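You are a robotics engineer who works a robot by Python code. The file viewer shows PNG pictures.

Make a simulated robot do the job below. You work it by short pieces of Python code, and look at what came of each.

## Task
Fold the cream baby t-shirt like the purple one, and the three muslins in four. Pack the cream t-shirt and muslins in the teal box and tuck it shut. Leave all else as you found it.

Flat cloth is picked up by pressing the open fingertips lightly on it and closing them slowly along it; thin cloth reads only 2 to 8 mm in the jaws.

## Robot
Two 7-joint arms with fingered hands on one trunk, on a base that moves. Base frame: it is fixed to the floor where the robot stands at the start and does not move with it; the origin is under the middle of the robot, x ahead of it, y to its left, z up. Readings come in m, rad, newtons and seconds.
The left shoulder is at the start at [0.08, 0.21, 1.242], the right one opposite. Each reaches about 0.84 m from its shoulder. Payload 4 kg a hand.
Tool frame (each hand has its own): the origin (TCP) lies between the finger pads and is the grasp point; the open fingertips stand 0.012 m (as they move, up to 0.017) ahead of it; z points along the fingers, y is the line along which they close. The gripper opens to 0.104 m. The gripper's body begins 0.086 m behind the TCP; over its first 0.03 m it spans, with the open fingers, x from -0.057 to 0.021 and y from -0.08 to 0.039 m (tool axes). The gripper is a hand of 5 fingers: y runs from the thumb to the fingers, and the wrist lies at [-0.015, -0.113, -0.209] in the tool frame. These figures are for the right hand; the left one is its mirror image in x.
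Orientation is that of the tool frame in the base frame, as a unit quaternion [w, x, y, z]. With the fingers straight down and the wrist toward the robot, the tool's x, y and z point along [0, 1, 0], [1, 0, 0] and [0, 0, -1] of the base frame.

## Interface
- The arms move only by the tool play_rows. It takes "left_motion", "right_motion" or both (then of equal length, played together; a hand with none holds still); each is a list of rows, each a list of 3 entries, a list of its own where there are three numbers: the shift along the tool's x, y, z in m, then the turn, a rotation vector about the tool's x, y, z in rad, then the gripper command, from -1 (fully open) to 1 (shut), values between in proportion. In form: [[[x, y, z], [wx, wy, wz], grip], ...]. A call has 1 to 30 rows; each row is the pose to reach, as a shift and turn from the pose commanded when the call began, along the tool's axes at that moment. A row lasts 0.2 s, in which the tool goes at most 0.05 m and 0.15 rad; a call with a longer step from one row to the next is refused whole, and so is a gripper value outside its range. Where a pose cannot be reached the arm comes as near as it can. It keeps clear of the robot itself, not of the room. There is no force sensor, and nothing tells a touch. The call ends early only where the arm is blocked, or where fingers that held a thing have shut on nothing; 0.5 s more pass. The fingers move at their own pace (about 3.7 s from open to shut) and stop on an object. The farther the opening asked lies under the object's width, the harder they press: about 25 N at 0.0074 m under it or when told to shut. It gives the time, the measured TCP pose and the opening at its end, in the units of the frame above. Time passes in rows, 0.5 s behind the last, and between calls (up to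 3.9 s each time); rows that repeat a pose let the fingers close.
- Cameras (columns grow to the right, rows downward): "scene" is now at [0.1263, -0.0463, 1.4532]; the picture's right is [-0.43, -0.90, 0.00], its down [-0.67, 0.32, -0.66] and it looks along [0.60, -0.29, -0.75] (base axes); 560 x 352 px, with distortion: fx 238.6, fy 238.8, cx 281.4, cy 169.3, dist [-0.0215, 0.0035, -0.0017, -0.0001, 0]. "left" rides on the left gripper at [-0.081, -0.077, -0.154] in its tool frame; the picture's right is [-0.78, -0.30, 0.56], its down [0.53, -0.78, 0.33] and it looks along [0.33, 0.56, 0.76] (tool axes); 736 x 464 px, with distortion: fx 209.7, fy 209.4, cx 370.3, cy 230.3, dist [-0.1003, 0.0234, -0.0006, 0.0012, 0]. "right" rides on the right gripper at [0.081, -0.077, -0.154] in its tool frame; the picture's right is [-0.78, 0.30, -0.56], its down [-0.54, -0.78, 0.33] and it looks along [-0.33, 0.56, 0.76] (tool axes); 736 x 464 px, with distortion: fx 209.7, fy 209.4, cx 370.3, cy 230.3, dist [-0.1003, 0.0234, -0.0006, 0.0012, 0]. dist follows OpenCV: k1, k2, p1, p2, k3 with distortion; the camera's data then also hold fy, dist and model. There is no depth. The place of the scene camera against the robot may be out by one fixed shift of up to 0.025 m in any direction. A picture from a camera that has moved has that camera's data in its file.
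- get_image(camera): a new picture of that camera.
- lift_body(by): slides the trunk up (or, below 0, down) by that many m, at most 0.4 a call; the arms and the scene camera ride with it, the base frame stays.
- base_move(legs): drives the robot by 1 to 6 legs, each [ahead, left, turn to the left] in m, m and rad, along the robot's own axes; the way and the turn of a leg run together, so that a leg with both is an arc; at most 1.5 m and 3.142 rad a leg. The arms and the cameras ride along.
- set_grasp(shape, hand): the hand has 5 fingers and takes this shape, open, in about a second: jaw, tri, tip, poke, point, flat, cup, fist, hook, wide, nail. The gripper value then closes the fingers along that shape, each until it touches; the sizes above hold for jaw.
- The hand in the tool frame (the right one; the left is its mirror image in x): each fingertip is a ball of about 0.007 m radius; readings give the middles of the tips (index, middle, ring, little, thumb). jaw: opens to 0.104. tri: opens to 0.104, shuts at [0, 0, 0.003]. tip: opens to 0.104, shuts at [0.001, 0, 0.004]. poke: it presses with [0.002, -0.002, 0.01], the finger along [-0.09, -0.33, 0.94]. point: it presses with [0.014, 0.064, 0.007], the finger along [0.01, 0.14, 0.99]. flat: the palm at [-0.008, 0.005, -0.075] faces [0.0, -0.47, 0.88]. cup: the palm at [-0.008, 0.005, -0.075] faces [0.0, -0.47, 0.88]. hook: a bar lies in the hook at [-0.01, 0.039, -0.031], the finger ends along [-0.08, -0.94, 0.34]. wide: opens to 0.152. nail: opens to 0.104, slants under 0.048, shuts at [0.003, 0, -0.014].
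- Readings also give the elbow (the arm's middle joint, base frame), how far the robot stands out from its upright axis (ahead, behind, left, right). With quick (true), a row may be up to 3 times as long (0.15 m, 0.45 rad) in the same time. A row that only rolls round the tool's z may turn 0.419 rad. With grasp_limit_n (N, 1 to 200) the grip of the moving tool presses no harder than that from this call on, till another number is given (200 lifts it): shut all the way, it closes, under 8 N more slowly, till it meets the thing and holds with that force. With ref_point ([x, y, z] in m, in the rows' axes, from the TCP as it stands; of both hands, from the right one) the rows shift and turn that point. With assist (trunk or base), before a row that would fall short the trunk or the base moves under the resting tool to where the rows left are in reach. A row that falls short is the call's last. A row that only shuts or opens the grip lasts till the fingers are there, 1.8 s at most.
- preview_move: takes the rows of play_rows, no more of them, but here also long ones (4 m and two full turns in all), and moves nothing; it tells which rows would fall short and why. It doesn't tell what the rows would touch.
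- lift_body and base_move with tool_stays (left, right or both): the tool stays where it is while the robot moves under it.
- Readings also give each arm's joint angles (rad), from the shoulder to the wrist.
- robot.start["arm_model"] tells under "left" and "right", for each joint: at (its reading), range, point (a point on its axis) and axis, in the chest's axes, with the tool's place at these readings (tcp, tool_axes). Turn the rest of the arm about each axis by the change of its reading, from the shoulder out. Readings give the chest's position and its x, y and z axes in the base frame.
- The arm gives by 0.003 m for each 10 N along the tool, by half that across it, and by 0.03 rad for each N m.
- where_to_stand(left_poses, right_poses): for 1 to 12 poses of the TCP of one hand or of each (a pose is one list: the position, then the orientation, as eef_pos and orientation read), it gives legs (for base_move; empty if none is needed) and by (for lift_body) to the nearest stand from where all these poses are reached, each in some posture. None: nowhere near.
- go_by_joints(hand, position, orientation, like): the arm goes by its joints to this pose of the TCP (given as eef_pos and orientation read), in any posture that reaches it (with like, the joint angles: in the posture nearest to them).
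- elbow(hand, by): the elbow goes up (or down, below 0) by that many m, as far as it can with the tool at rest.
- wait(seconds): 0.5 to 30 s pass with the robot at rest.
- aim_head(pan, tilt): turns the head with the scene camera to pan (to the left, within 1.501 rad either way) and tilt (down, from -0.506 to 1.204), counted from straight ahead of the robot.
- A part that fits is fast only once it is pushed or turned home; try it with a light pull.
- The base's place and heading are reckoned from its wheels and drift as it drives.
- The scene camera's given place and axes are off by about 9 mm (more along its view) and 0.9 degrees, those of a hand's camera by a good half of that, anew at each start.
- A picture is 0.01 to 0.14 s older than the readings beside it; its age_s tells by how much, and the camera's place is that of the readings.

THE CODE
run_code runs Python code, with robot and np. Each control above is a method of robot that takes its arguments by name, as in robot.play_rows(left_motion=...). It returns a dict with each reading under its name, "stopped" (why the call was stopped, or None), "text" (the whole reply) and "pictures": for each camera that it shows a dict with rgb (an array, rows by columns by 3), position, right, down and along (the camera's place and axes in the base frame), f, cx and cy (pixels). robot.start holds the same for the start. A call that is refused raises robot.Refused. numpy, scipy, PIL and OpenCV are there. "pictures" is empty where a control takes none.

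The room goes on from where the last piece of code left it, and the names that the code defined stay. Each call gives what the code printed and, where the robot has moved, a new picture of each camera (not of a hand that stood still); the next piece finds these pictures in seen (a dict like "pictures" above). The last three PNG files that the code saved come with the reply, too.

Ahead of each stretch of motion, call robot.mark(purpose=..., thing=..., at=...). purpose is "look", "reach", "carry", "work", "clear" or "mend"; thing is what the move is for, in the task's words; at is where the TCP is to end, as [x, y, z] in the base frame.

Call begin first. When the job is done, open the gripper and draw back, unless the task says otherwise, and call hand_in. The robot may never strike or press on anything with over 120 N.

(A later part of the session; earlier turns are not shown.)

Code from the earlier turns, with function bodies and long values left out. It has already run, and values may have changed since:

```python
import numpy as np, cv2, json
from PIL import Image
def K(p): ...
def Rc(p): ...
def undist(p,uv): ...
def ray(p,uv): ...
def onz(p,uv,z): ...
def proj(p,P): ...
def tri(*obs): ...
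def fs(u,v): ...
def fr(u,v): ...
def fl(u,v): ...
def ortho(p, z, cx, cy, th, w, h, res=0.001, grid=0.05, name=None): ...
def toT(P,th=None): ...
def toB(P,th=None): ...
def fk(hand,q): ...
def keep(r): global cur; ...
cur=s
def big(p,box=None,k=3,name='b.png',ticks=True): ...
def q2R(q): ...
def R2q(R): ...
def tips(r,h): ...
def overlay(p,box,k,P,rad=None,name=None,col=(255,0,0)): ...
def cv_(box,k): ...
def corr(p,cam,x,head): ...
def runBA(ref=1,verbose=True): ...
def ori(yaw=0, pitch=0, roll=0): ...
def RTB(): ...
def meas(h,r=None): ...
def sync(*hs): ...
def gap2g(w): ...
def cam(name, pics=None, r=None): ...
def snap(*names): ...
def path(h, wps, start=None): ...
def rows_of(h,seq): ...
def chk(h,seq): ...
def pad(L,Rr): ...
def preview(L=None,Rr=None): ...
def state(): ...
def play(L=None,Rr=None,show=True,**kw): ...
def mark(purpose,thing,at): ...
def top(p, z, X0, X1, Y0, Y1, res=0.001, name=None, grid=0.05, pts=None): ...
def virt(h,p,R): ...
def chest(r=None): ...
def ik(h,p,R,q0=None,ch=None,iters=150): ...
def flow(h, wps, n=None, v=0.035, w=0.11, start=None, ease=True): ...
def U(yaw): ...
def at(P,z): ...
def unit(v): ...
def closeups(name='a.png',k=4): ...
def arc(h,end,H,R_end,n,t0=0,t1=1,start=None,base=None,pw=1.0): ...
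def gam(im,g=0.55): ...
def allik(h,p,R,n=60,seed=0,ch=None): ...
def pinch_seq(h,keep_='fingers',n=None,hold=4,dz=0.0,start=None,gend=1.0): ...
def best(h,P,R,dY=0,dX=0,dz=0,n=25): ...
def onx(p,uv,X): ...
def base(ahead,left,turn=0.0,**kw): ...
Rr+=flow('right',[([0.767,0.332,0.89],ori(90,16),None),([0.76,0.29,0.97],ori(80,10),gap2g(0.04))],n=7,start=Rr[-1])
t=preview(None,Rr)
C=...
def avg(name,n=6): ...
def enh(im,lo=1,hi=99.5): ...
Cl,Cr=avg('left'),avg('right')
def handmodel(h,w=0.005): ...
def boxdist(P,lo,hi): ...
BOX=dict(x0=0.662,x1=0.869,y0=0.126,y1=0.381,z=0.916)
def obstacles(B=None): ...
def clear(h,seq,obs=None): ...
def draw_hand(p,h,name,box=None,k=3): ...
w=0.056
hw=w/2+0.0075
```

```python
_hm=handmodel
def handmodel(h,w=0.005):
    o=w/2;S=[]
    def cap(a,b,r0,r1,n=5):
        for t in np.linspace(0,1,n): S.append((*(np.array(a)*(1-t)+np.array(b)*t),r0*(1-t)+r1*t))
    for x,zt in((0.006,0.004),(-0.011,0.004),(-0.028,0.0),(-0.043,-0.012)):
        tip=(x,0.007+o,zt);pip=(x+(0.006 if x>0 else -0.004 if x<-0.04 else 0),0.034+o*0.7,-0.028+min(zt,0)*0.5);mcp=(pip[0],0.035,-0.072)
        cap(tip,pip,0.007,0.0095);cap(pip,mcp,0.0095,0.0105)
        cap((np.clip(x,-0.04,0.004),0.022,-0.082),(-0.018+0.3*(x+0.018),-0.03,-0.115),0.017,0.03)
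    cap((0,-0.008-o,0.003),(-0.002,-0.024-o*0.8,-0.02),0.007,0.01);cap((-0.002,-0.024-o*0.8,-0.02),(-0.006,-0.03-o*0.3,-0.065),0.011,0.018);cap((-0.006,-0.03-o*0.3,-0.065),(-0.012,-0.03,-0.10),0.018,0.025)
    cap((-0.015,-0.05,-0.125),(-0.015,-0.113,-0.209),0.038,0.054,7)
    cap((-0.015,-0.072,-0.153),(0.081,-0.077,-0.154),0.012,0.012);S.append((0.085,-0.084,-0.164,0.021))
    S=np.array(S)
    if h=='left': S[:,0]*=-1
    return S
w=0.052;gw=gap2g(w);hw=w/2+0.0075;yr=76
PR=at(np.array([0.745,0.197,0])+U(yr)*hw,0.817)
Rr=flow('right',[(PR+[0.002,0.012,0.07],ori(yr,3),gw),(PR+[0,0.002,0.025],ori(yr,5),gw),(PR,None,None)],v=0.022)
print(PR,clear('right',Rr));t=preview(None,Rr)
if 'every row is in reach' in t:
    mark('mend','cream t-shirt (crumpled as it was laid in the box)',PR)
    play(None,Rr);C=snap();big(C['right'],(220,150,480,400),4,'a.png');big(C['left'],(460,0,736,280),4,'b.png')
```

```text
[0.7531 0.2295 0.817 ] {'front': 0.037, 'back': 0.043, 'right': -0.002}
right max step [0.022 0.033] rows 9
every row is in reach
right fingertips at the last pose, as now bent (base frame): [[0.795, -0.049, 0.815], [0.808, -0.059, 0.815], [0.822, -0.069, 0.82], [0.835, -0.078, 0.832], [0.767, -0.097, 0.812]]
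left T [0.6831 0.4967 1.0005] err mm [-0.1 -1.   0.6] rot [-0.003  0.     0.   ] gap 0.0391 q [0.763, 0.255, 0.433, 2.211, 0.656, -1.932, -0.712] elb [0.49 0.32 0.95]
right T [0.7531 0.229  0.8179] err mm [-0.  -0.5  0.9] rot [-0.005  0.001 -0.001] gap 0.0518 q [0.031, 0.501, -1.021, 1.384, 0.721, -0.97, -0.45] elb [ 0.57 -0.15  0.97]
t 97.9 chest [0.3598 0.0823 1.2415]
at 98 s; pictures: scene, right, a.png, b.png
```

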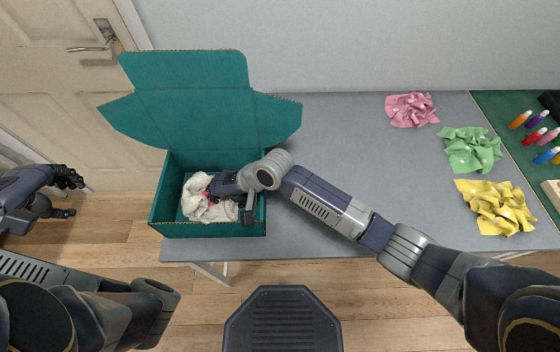

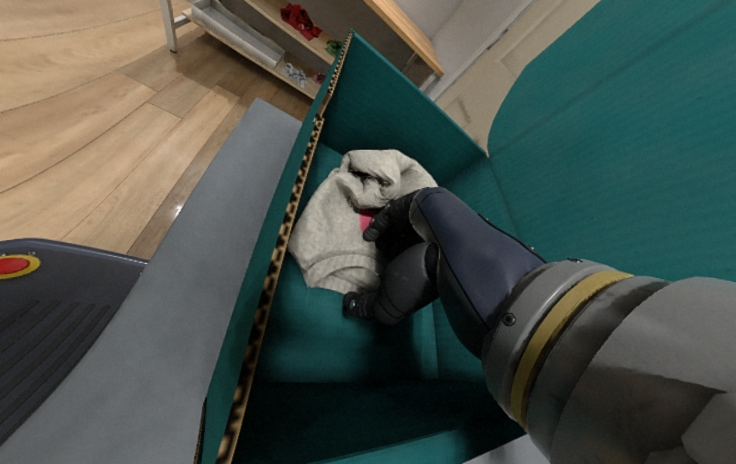

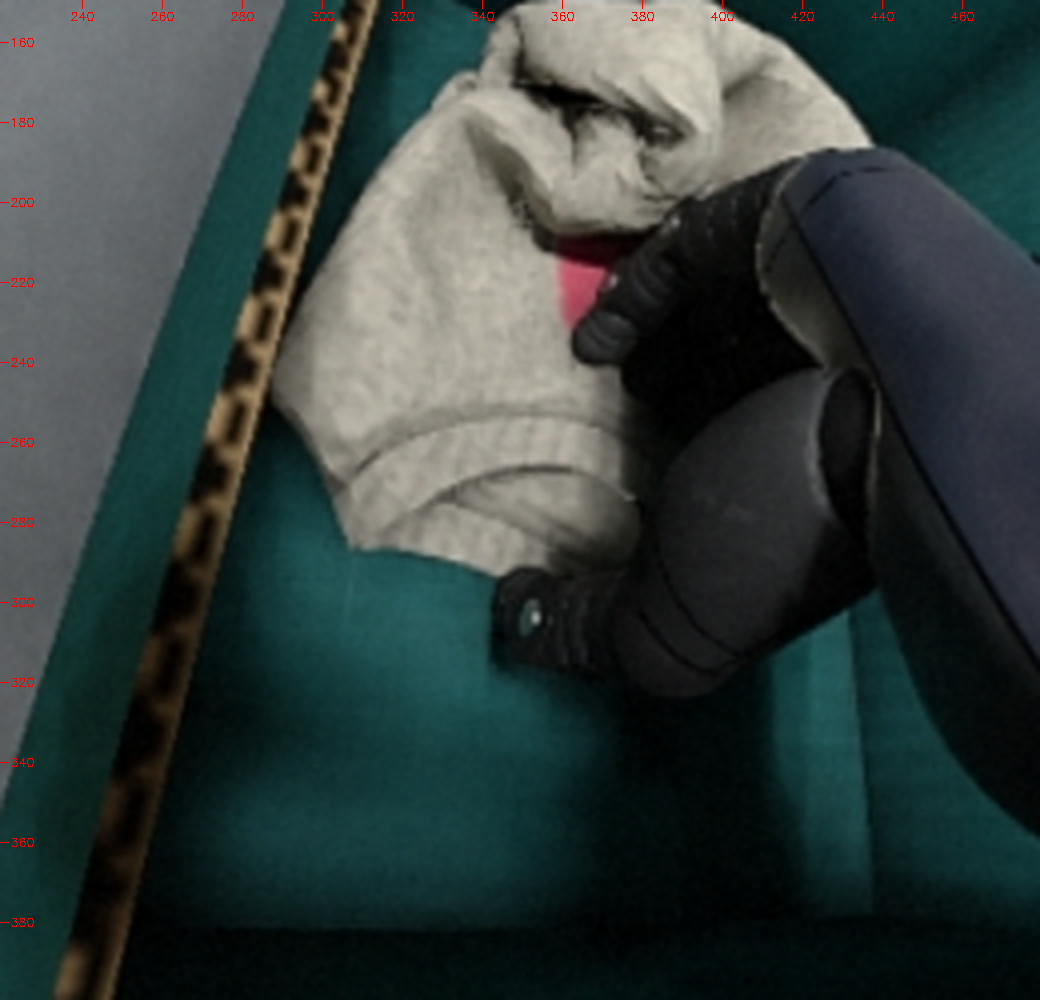

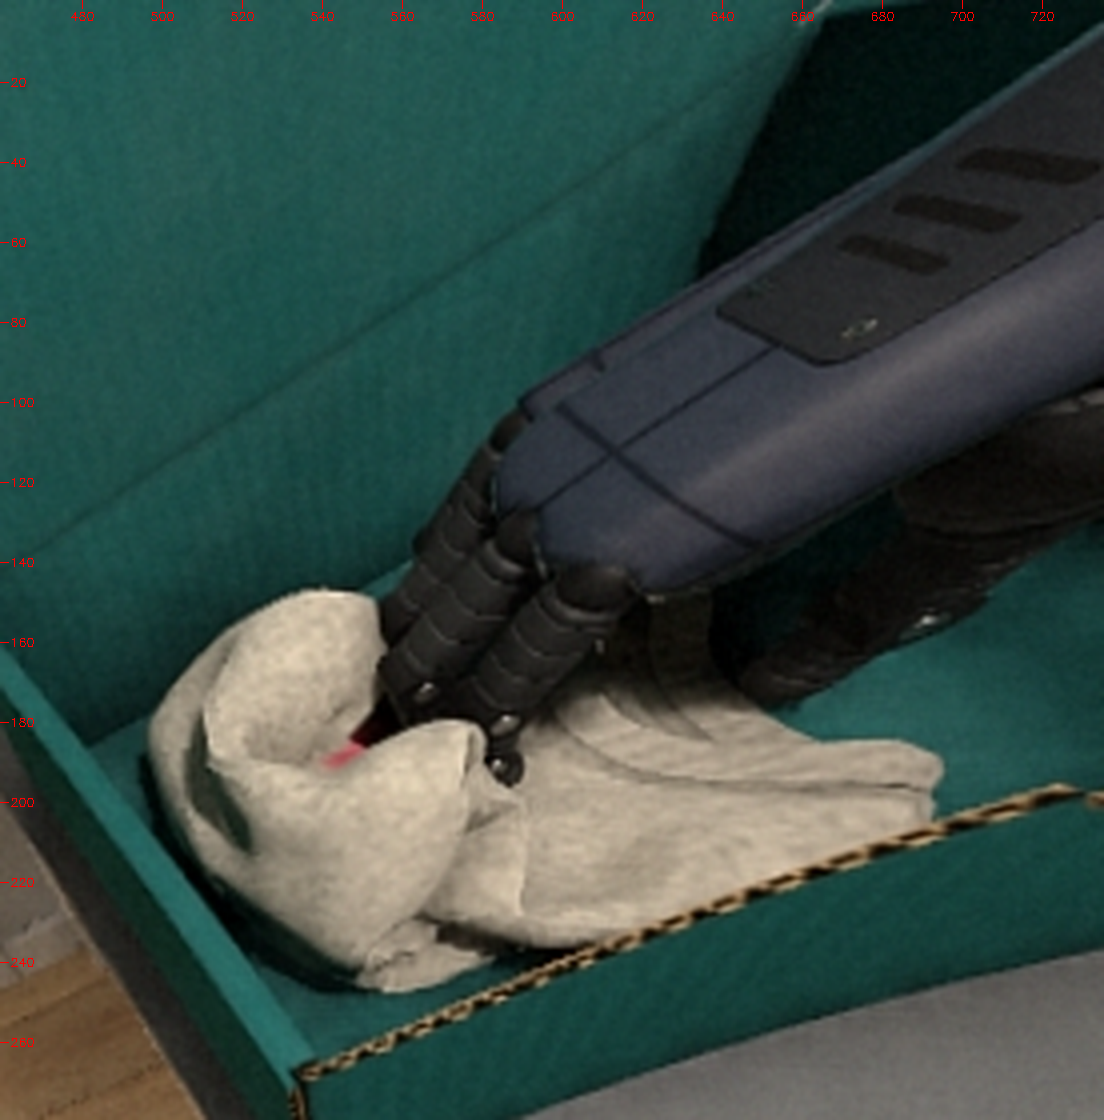

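```python
play(None,pinch_seq('right','fingers',dz=-0.002),grasp_limit_n=10,show=False);print(cur['right_finger_gap'],np.array(cur['right_fingertips'])[[0,1,4]])
if cur['right_finger_gap']>0.003:
    Rr=flow('right',[([0.762,0.262,0.92],ori(80,8),None),([0.762,0.262,1.05],ori(85,14),None),([0.755,0.235,1.25],ori(88,20),None)],v=0.03)
    print(clear('right',Rr));t=preview(None,Rr)
    if 'every row is in reach' in t:
        mark('mend','cream t-shirt, out of the box',Rr[-1][0])
        play(None,Rr)
C=snap();big(C['right'],(220,150,480,464),3,'a.png');big(C['scene'],(80,0,330,250),5,'b.png');
```

```text
0.0115 [[ 0.0062  0.0099  0.0032]
 [-0.0108  0.011   0.0032]
 [-0.0002 -0.0049 -0.0004]]
{'back': 0.043, 'right': 0.025}
right max step [0.033 0.035] rows 16
every row is in reach
right fingertips at the last pose, as now bent (base frame): [[0.785, -0.06, 1.25], [0.801, -0.065, 1.251], [0.815, -0.075, 1.253], [0.828, -0.084, 1.265], [0.784, -0.075, 1.248]]
left T [0.6832 0.4969 1.0003] err mm [ 0.  -0.9  0.4] rot [-0.001  0.002  0.   ] gap 0.0391 q [0.764, 0.251, 0.433, 2.211, 0.658, -1.93, -0.712] elb [0.49 0.32 0.95]
right T [0.7549 0.2341 1.2502] err mm [-0.1 -0.9  0.2] rot [ 0.002  0.003 -0.003] gap 0.009 q [-0.12, 1.347, -0.55, 1.508, 1.333, -1.553, -0.173] elb [ 0.72 -0.11  1.16]
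t 105.4 chest [0.3606 0.0825 1.2419]
at 107 s; pictures: scene, right, a.png, b.png
```

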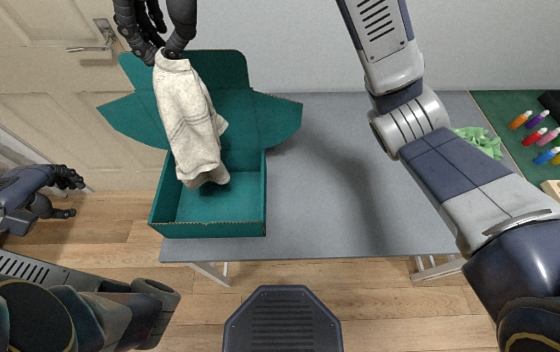

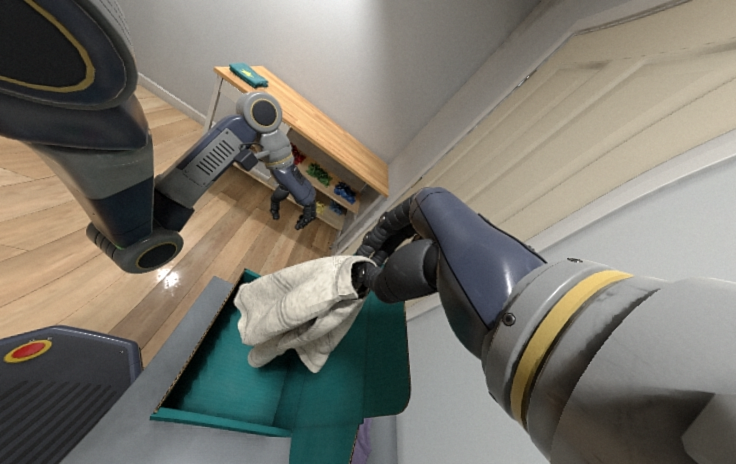

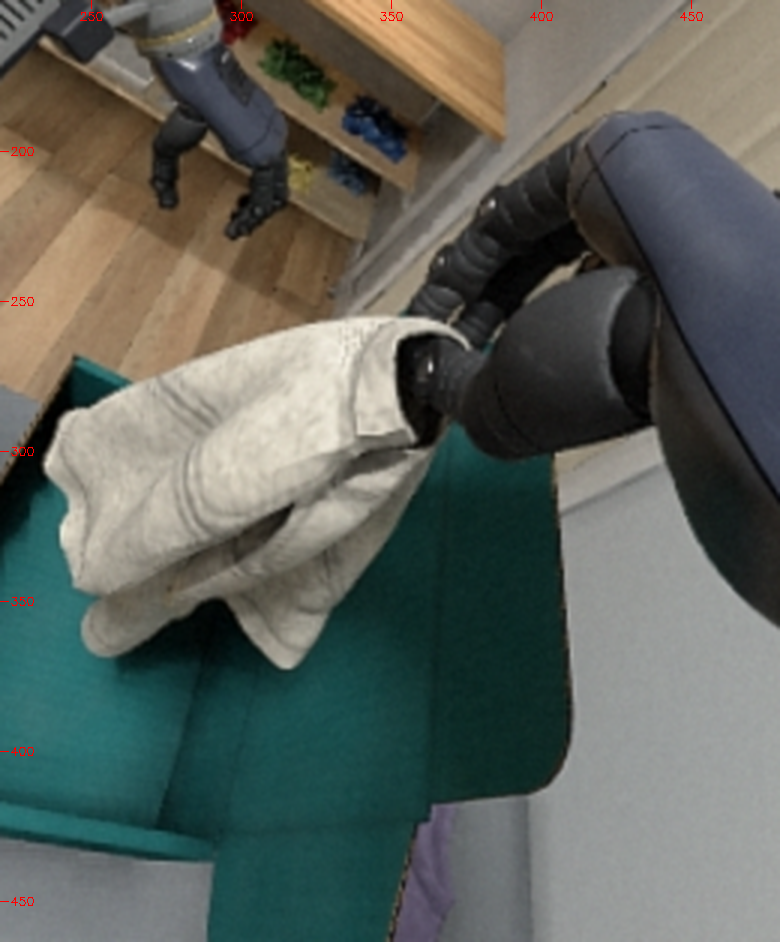

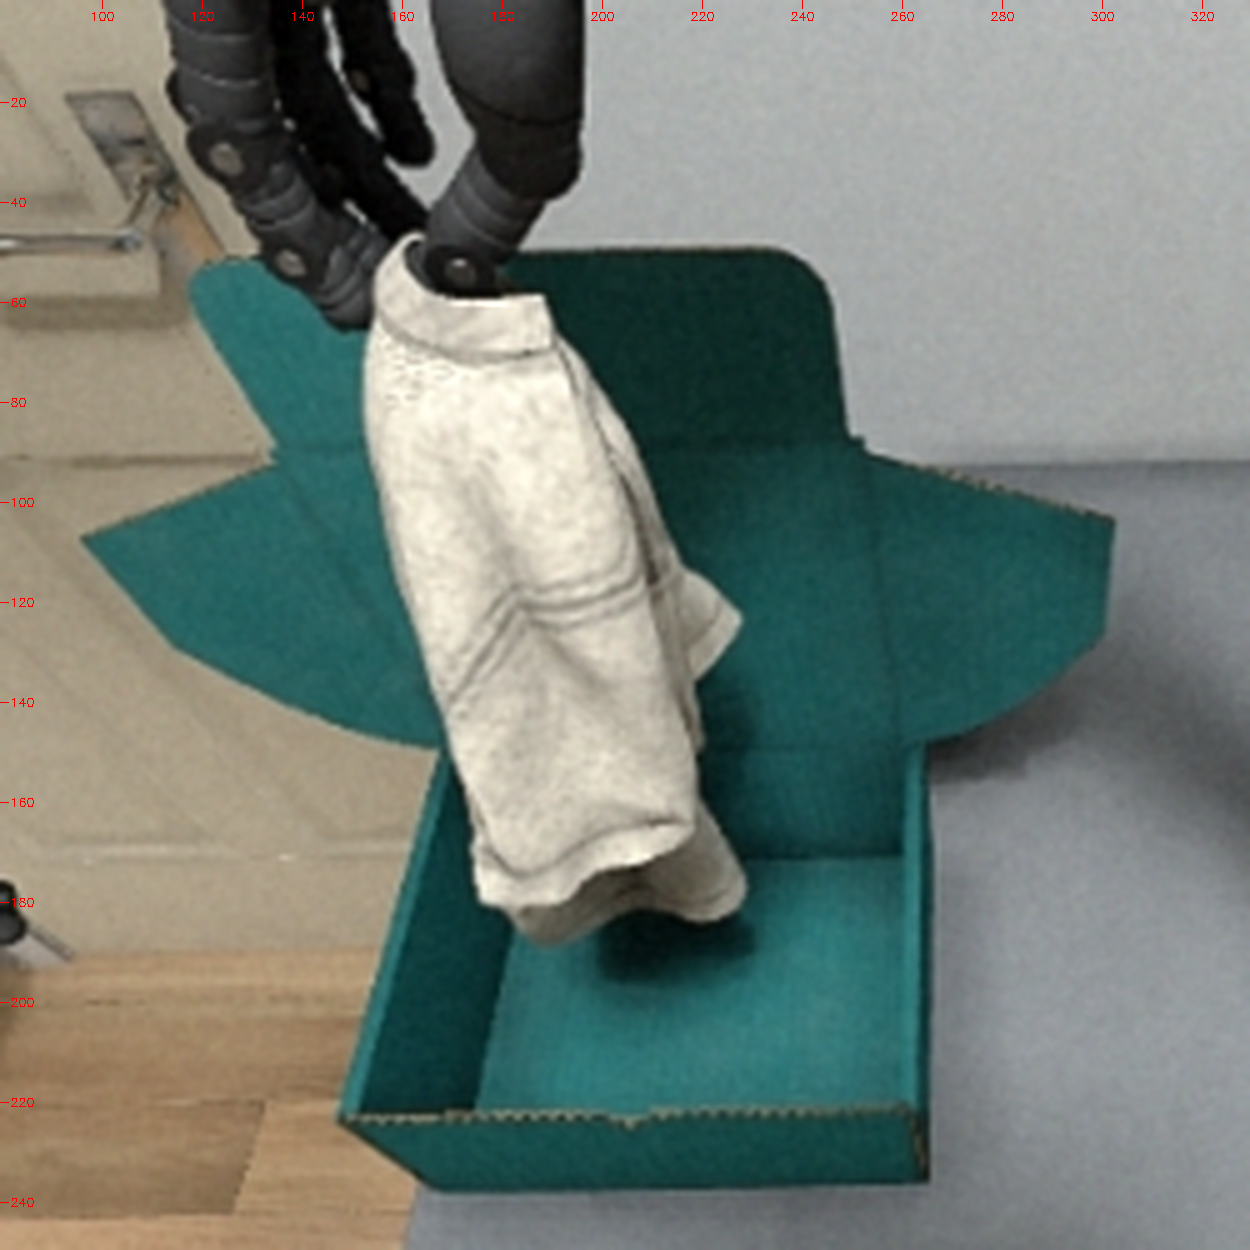

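```python
mark('mend','cream t-shirt, back onto the table',[0.85,-0.04,0.83])
base(0.0,-0.26)
Rr=flow('right',[([0.82,-0.22,1.21],ori(88,20),None),([0.85,-0.375,1.15],ori(88,20),None)],v=0.035)
R2_=flow('right',[([0.85,-0.355,1.10],ori(88,18),None),([0.85,-0.20,0.975],ori(88,12),None),([0.85,-0.045,0.84],ori(88,6),None)],v=0.028,start=Rr[-1])
t=preview(None,Rr+R2_)
```

```text
left T [0.6812 0.2345 1.0003] err mm [0. 0. 0.] rot [0. 0. 0.] gap 0.0391 q [0.764, 0.251, 0.433, 2.211, 0.658, -1.93, -0.712] elb [0.49 0.06 0.95]
right T [ 0.7533 -0.0281  1.2499] err mm [0. 0. 0.] rot [0. 0. 0.] gap 0.009 q [-0.12, 1.346, -0.55, 1.51, 1.332, -1.553, -0.173] elb [ 0.72 -0.37  1.16]
t 109.5 chest [ 0.359  -0.1801  1.242 ]
[0.2579, -0.3005, -0.397]
right max step [0.038 0.016] rows 30
every row is in reach
right fingertips at the last pose, as now bent (base frame): [[0.769, -0.353, 0.838], [0.784, -0.36, 0.838], [0.798, -0.37, 0.841], [0.812, -0.375, 0.853], [0.767, -0.368, 0.839]]
at 110 s; pictures: scene, right, left
```

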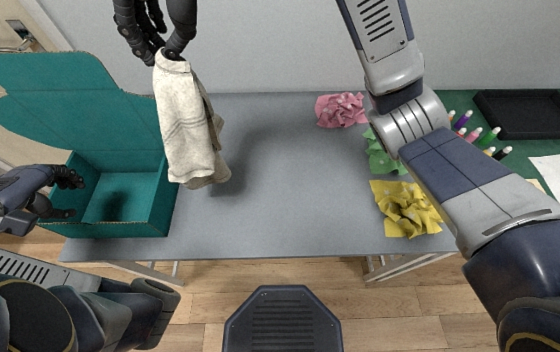

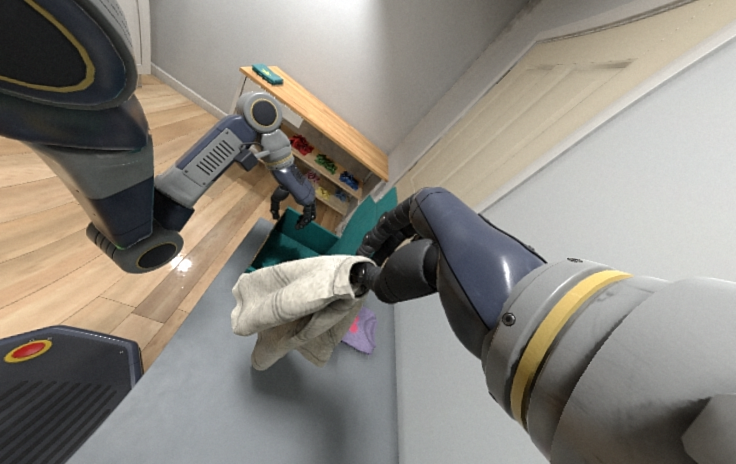

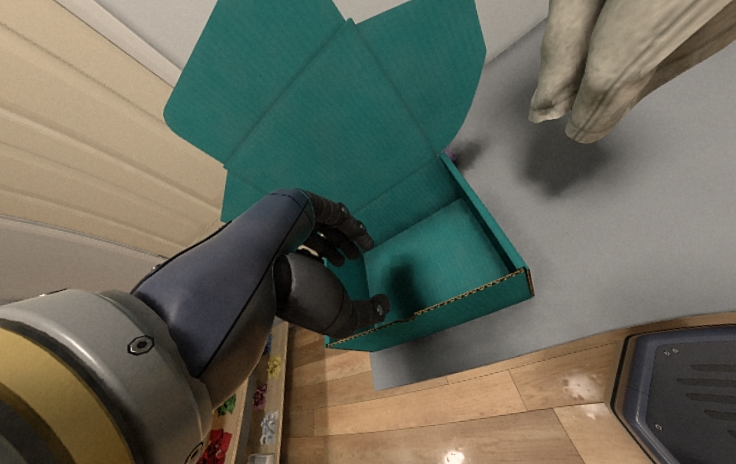

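```python
play(None,Rr+R2_);C=snap()
big(C['right'],(100,100,500,464),3,'a.png');top(C['scene'],0.81,0.6,1.1,-0.45,0.1,0.0005,name='b.png');big(C['left'],(480,0,736,240),4,'c.png');
```

```text
left T [0.681  0.2352 1.0003] err mm [-0.2  0.7  0. ] rot [-0.002 -0.001 -0.001] gap 0.0391 q [0.764, 0.25, 0.433, 2.211, 0.66, -1.929, -0.714] elb [0.49 0.06 0.95]
right T [ 0.8505 -0.0445  0.8395] err mm [ 0.5  0.5 -0.5] rot [ 0.    -0.     0.003] gap 0.0053 q [-0.03, 0.864, -1.028, 0.946, 1.293, -0.991, -0.937] elb [ 0.66 -0.4   1.04]
t 120.3 chest [ 0.359  -0.1796  1.2425]
at 120 s; pictures: scene, right, a.png, b.png, c.png
```

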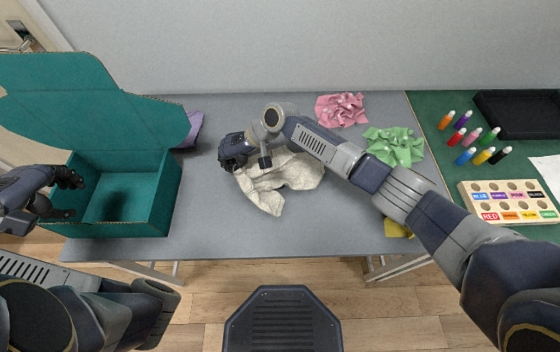

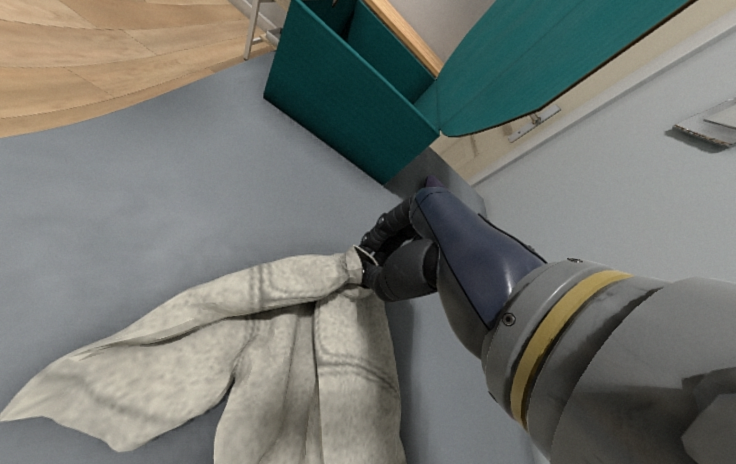

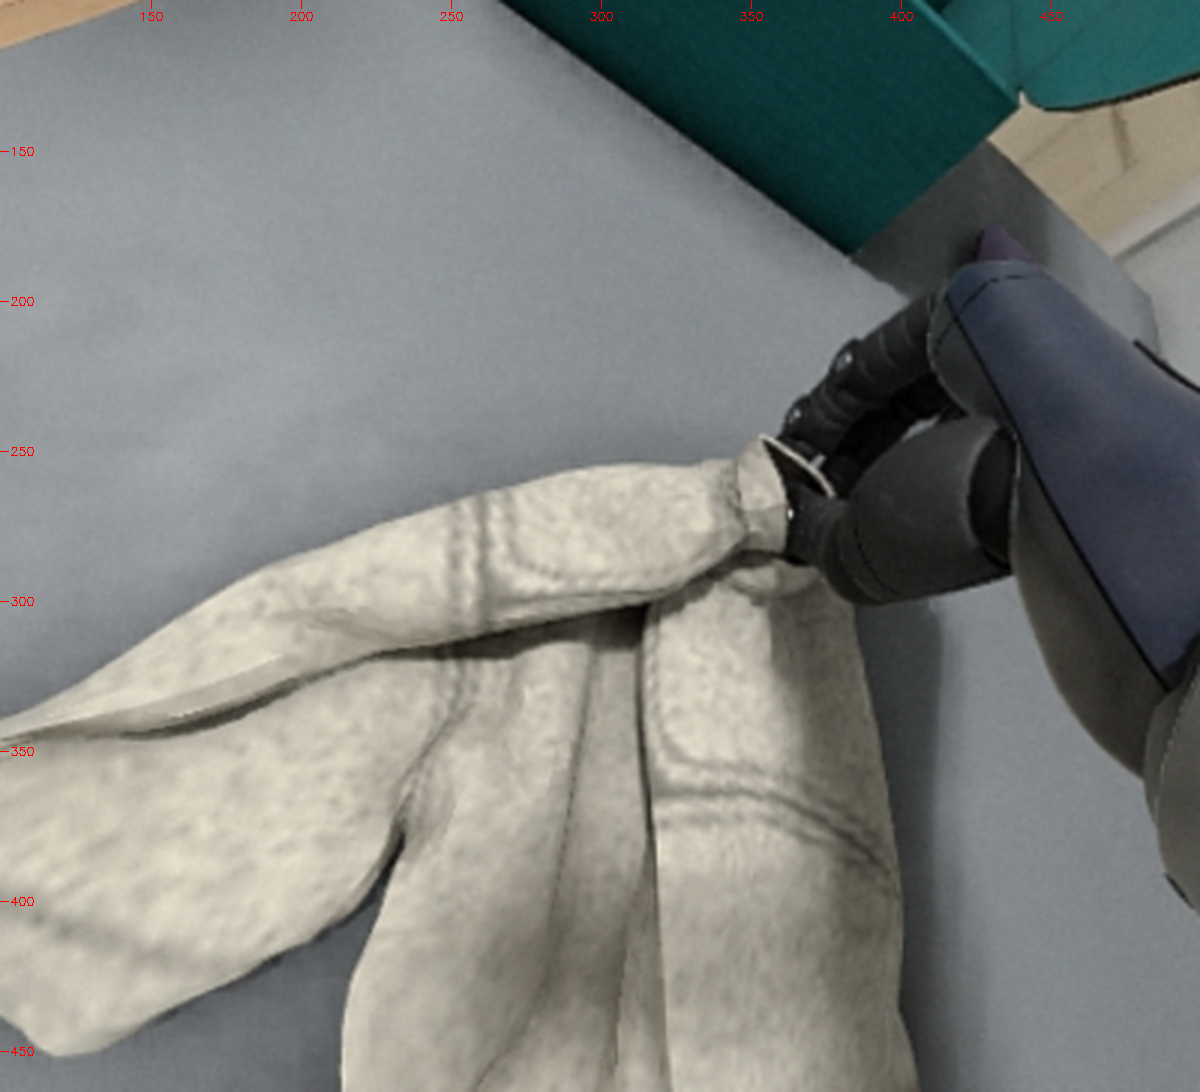

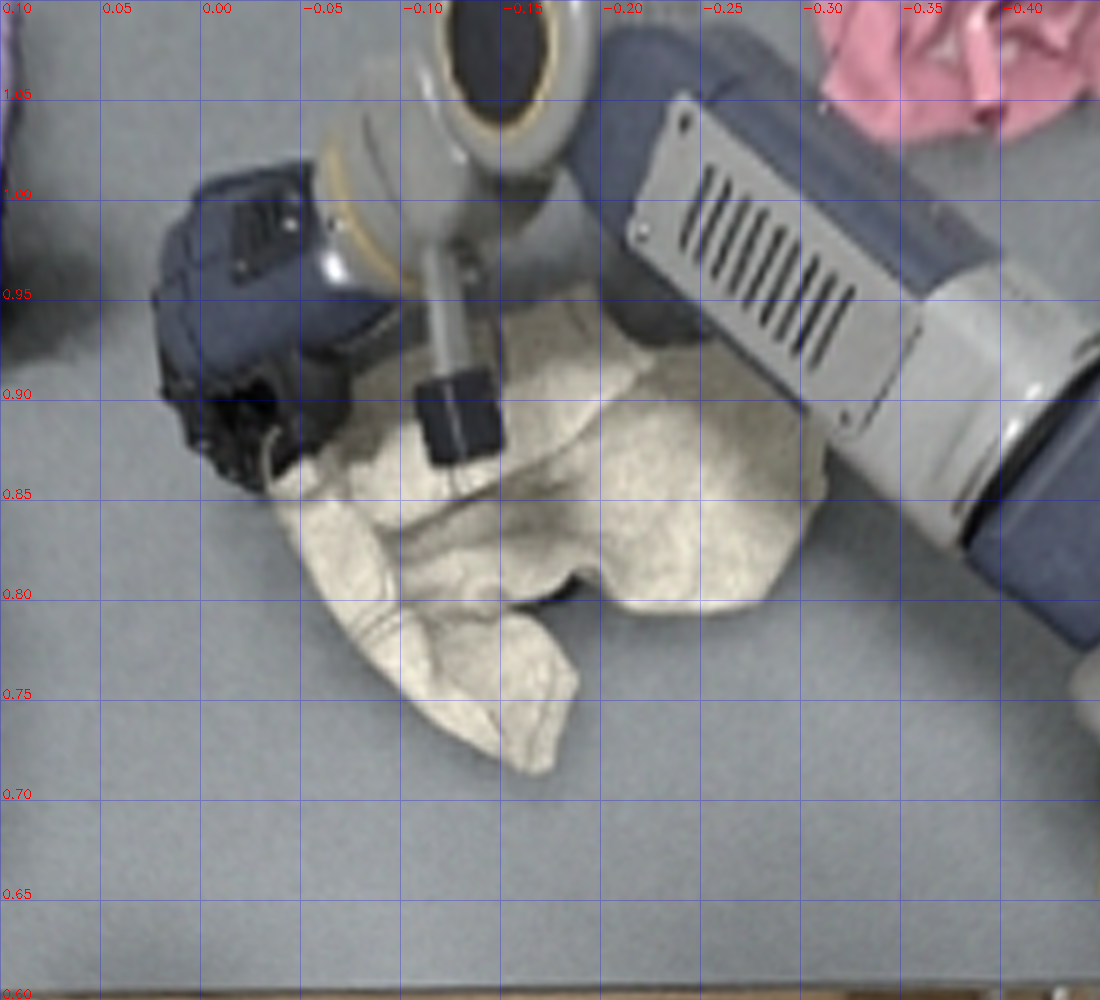

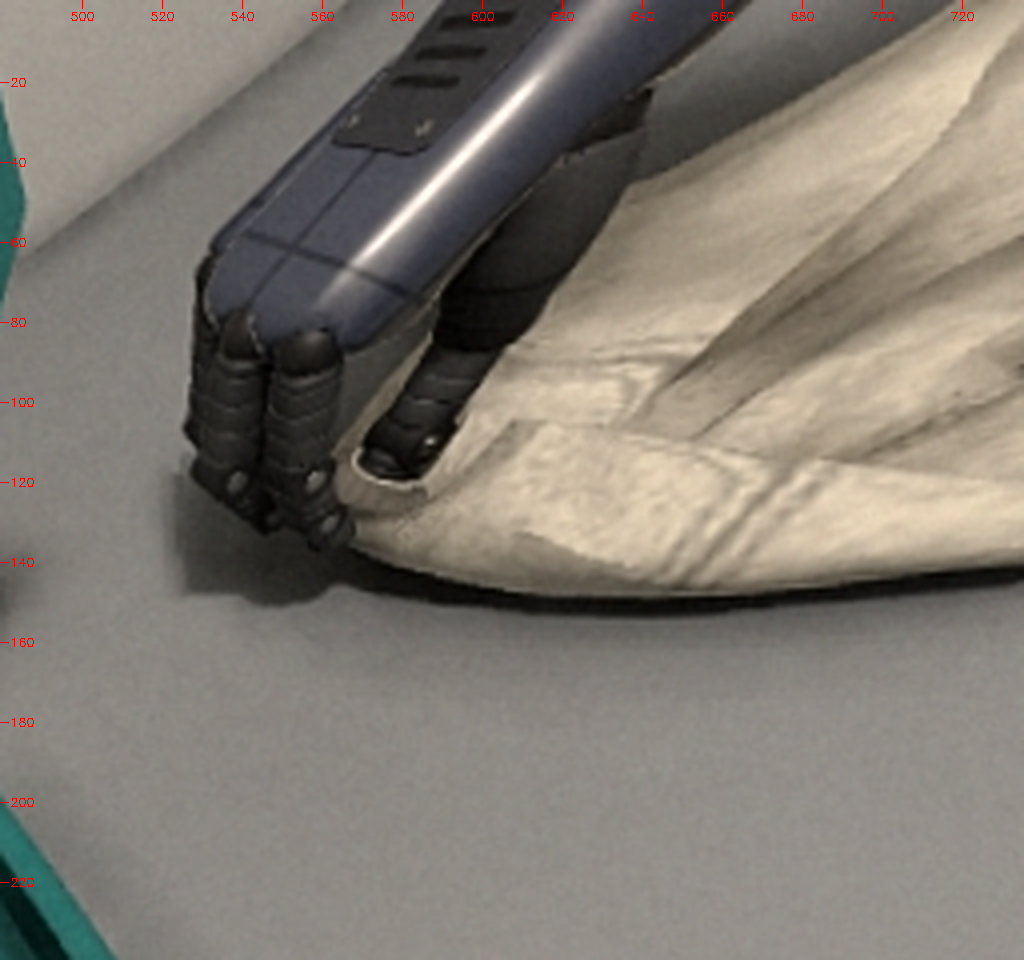

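```python
Rr=path('right',[([0.85,-0.04,0.828],None,None,2),([0.85,-0.04,0.83],None,gap2g(0.024),4)])
Rr+=flow('right',[([0.85,-0.035,0.875],ori(80,5),None),([0.875,-0.16,0.93],ori(20,2),gap2g(0.04))],start=Rr[-1])
L=flow('left',[([0.70,0.10,0.99],ori(-25,5),None),([0.715,0.02,0.95],ori(-50,3),None)],n=len(Rr))
t=preview(L,Rr);print(clear('left',L))
if 'every row is in reach' in t:
    mark('mend','cream t-shirt, shoulders',Rr[-1][0])
    play(L,Rr);C=snap()
    top(C['right'],0.82,0.68,1.0,-0.35,0.02,0.0004,name='a.png');top(C['left'],0.82,0.68,1.0,-0.35,0.02,0.0004,name='b.png');top(C['scene'],0.82,0.68,1.0,-0.35,0.02,0.0004,name='c.png');
```

```text
left max step [0.016 0.065] rows 18
right max step [0.025 0.121] rows 18
every row is in reach
left fingertips at the last pose, as now bent (base frame): [[0.671, -0.281, 0.947], [0.687, -0.275, 0.947], [0.704, -0.271, 0.952], [0.718, -0.268, 0.964], [0.66, -0.226, 0.946]]
right fingertips at the last pose, as now bent (base frame): [[0.759, -0.475, 0.926], [0.756, -0.492, 0.927], [0.752, -0.509, 0.93], [0.753, -0.523, 0.942], [0.745, -0.479, 0.929]]
{}
left T [0.7148 0.02   0.9501] err mm [-0.2 -0.   0.1] rot [-0.004 -0.001 -0.005] gap 0.0391 q [0.559, 0.112, -0.117, 2.175, 0.749, -1.944, -0.895] elb [0.45 0.04 0.94]
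right T [ 0.8754 -0.1597  0.9301] err mm [0.4 0.3 0.1] rot [-0.003 -0.001 -0.001] gap 0.0406 q [0.223, 0.757, -1.084, 1.604, 0.304, -1.363, 0.614] elb [ 0.62 -0.45  1.02]
t 124.8 chest [ 0.359  -0.1806  1.2419]
at 125 s; pictures: scene, right, left, a.png, b.png, c.png
```

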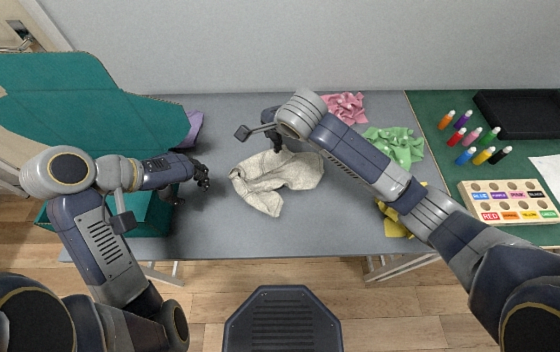

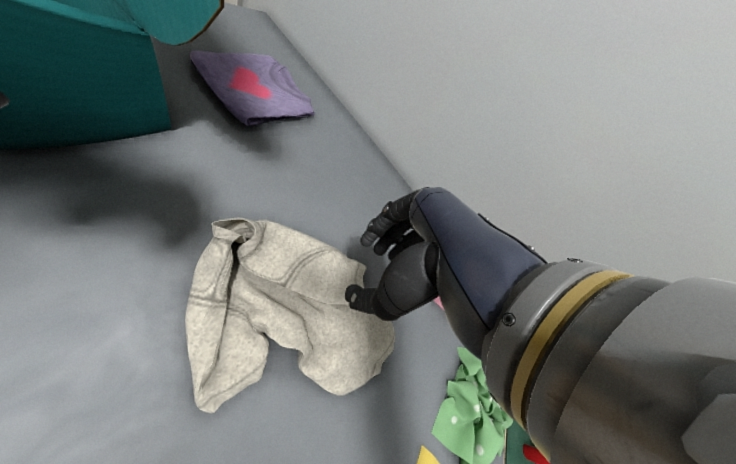

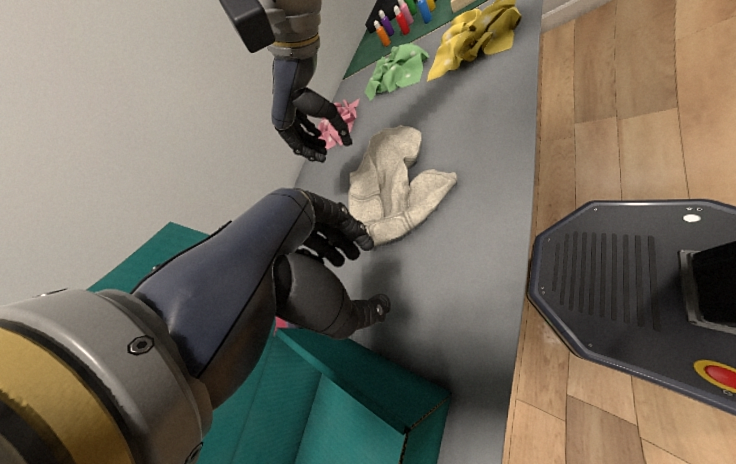

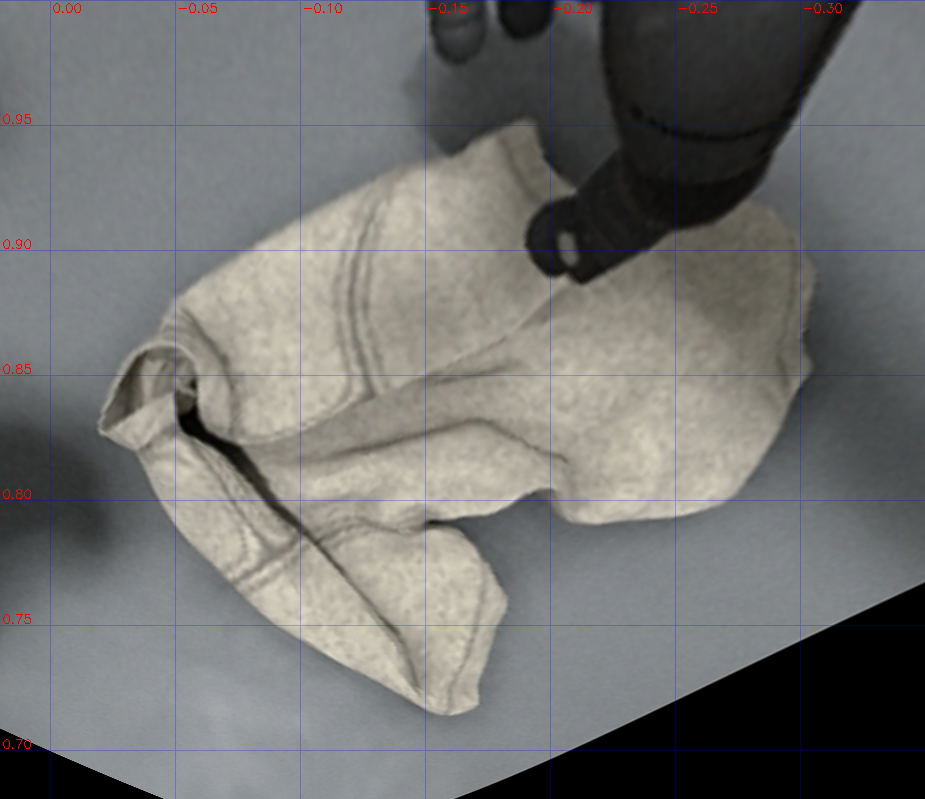

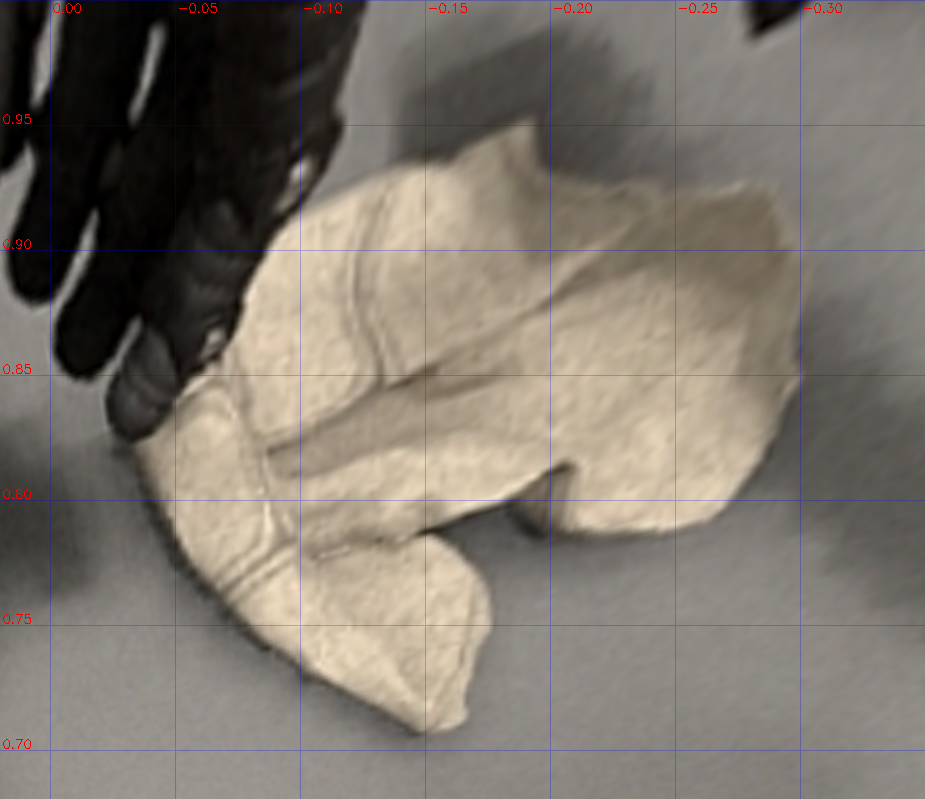

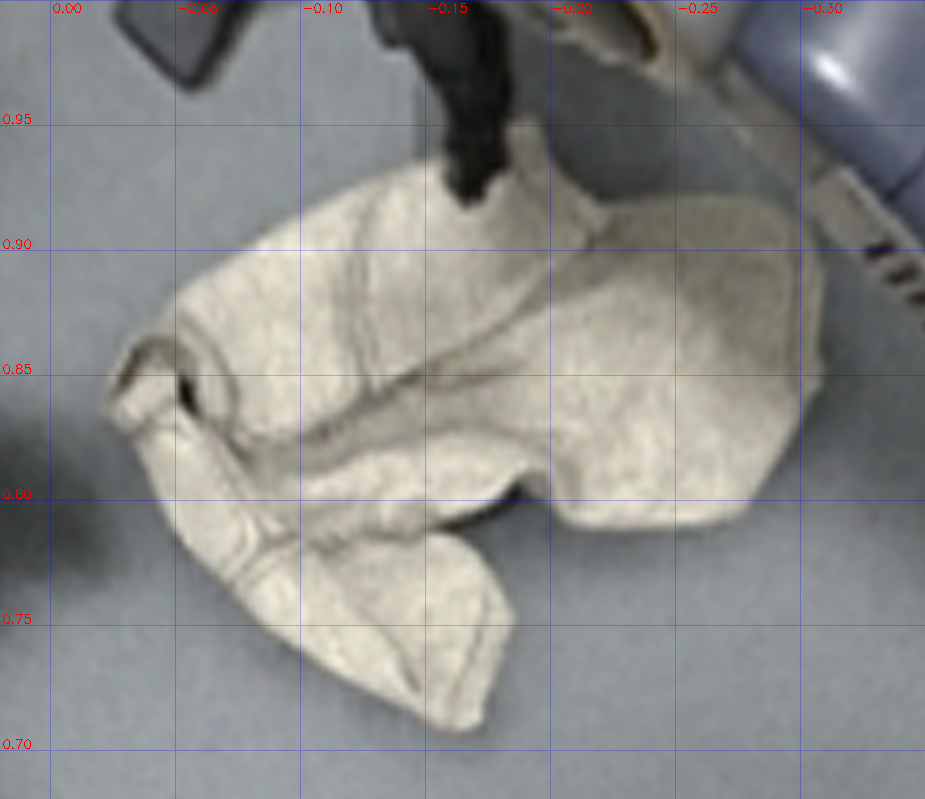

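```python
def tt(Cs,z,X1,Y1,res,*obs):
    # triangulate from pixels of top views
    return tri(*[(Cs[n],proj(Cs[n],[X1-v*res,Y1-u*res,z])[0]) for n,u,v in obs])
f=lambda *o: tt(C,0.82,1.0,0.02,0.0004,*o)
print('far seam end',f(('right',372,395),('left',383,385),('scene',370,392)))
print('far seam mid',f(('right',358,280),('left',363,280),('scene',358,280)))
print('near seam top',f(('right',268,556),('left',283,545),('scene',268,542)))
print('near seam outer',f(('right',238,585),('left',226,595),('scene',235,583)))
print('near seam under',f(('right',350,525),('left',345,552),('scene',345,540)))
print('hem',f(('right',812,370),('left',803,376),('scene',822,378)))
big(C['right'],(170,200,410,430),5,'a.png');big(C['left'],(330,110,480,260),7,'b.png');
```

```text
far seam end (array([ 0.8395, -0.1286,  0.8271]), [0.0005, 0.0003, 0.0005])
far seam mid (array([ 0.8864, -0.1235,  0.8223]), [0.0006, 0.0008, 0.0002])
near seam top (array([ 0.7771, -0.0887,  0.8297]), [0.0004, 0.0013, 0.0012])
near seam outer (array([ 0.767 , -0.0734,  0.8143]), [0.0013, 0.0015, 0.0023])
near seam under (array([ 0.7877, -0.12  ,  0.8121]), [0.0029, 0.004, 0.0027])
hem (array([ 0.8547, -0.3101,  0.8125]), [0.0003, 0.0015, 0.0012])
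at 125 s; pictures: a.png, b.png
```

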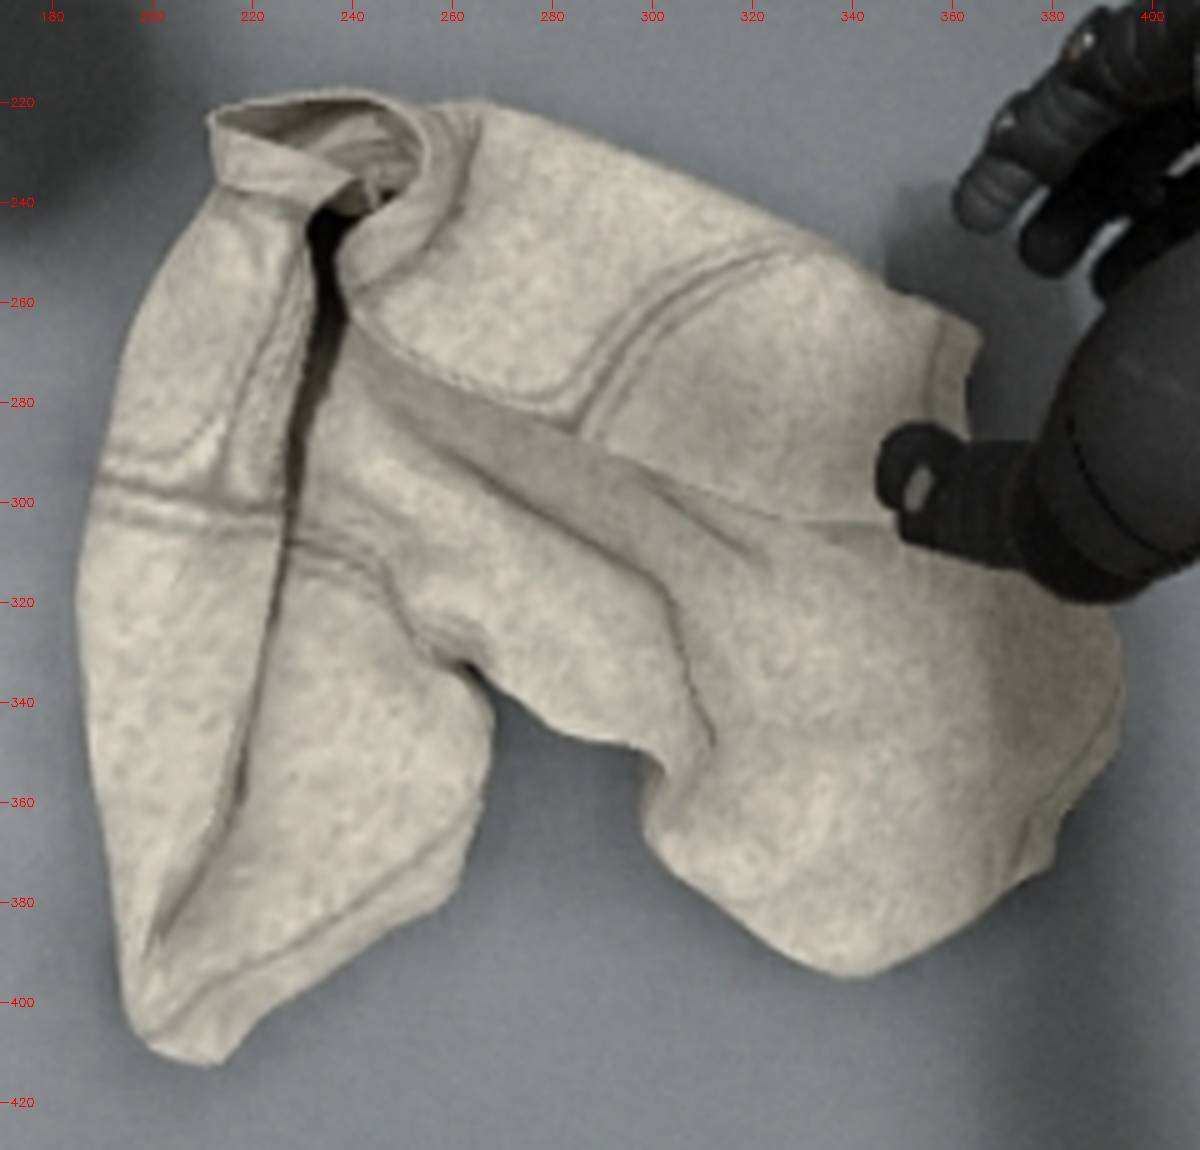

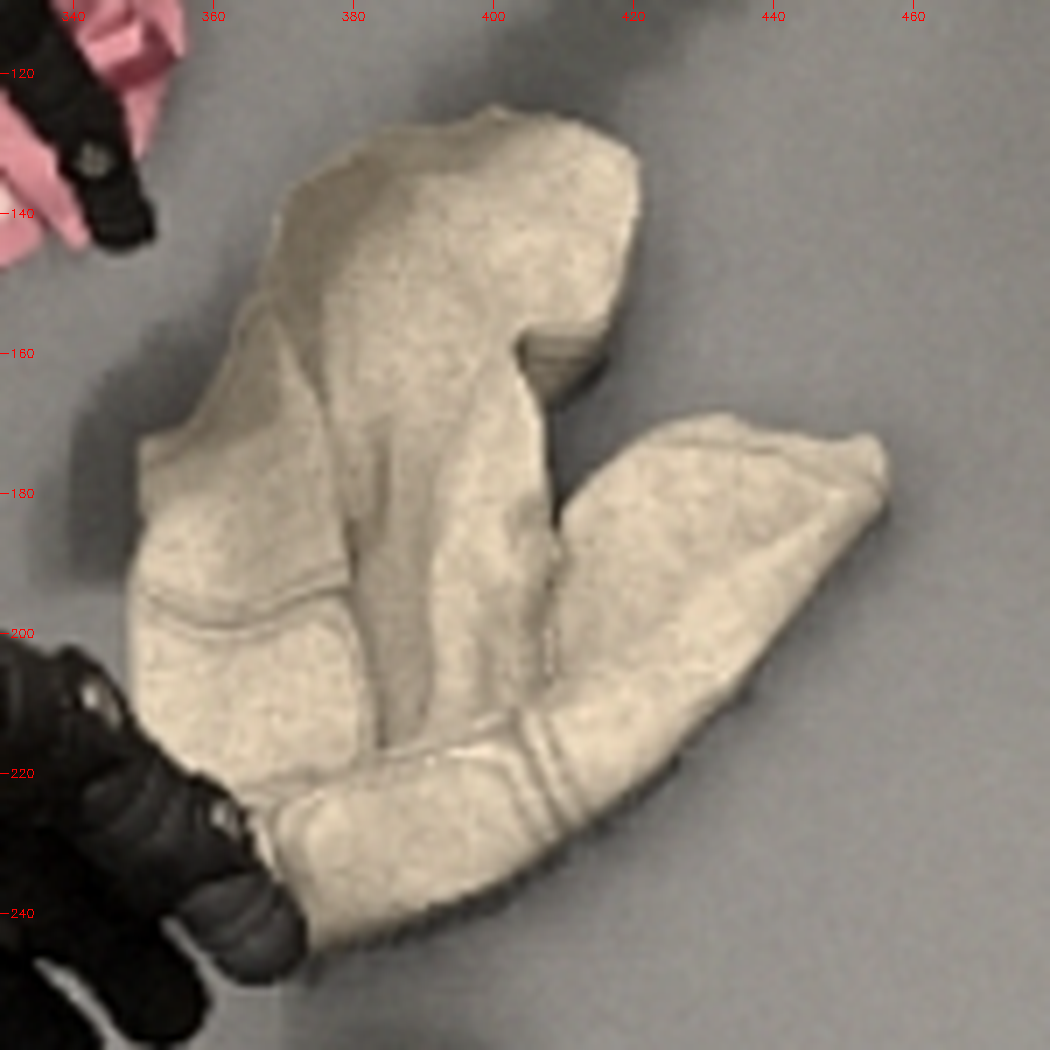

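```python
w=0.036;gw=gap2g(w);hw=w/2+0.0075;yr=17
PR=at(np.array([0.828,-0.127,0])+U(yr)*hw,0.8215)
Rr=flow('right',[(PR+[0,0,0.035],ori(yr,3),gw),(PR,None,None)],n=8)
Rr+=pinch_seq('right','fingers',dz=-0.001,start=Rr[-1])
t=preview(None,Rr)
if 'every row is in reach' in t:
    mark('mend','cream t-shirt, far shoulder',PR)
    play(None,Rr,grasp_limit_n=8);print(np.array(cur['right_fingertips'])[[0,1,4]]);C=snap();big(C['right'],(220,150,480,400),4,'a.png');big(C['left'],(300,110,480,260),6,'b.png');
```

```text
right max step [0.018 0.012] rows 18
every row is in reach
right fingertips at the last pose, as now bent (base frame): [[0.788, -0.432, 0.818], [0.786, -0.449, 0.818], [0.784, -0.466, 0.822], [0.784, -0.481, 0.834], [0.732, -0.433, 0.816]]
left T [0.7148 0.0202 0.9501] err mm [-0.2  0.2  0.1] rot [-0.004 -0.001 -0.005] gap 0.0391 q [0.559, 0.112, -0.117, 2.175, 0.749, -1.944, -0.895] elb [0.45 0.04 0.94]
right T [ 0.8682 -0.114   0.8207] err mm [-0.4  0.6  0.2] rot [ 0.004  0.002 -0.003] gap 0.0115 q [0.08, 0.632, -1.155, 1.335, 0.082, -1.101, 0.822] elb [ 0.6  -0.42  1.  ]
t 128.9 chest [ 0.3589 -0.1803  1.2419]
[[ 0.0063  0.0102  0.0033]
 [-0.011   0.0128  0.0037]
 [ 0.0015 -0.007   0.0013]]
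at 129 s; pictures: scene, right, a.png, b.png
```

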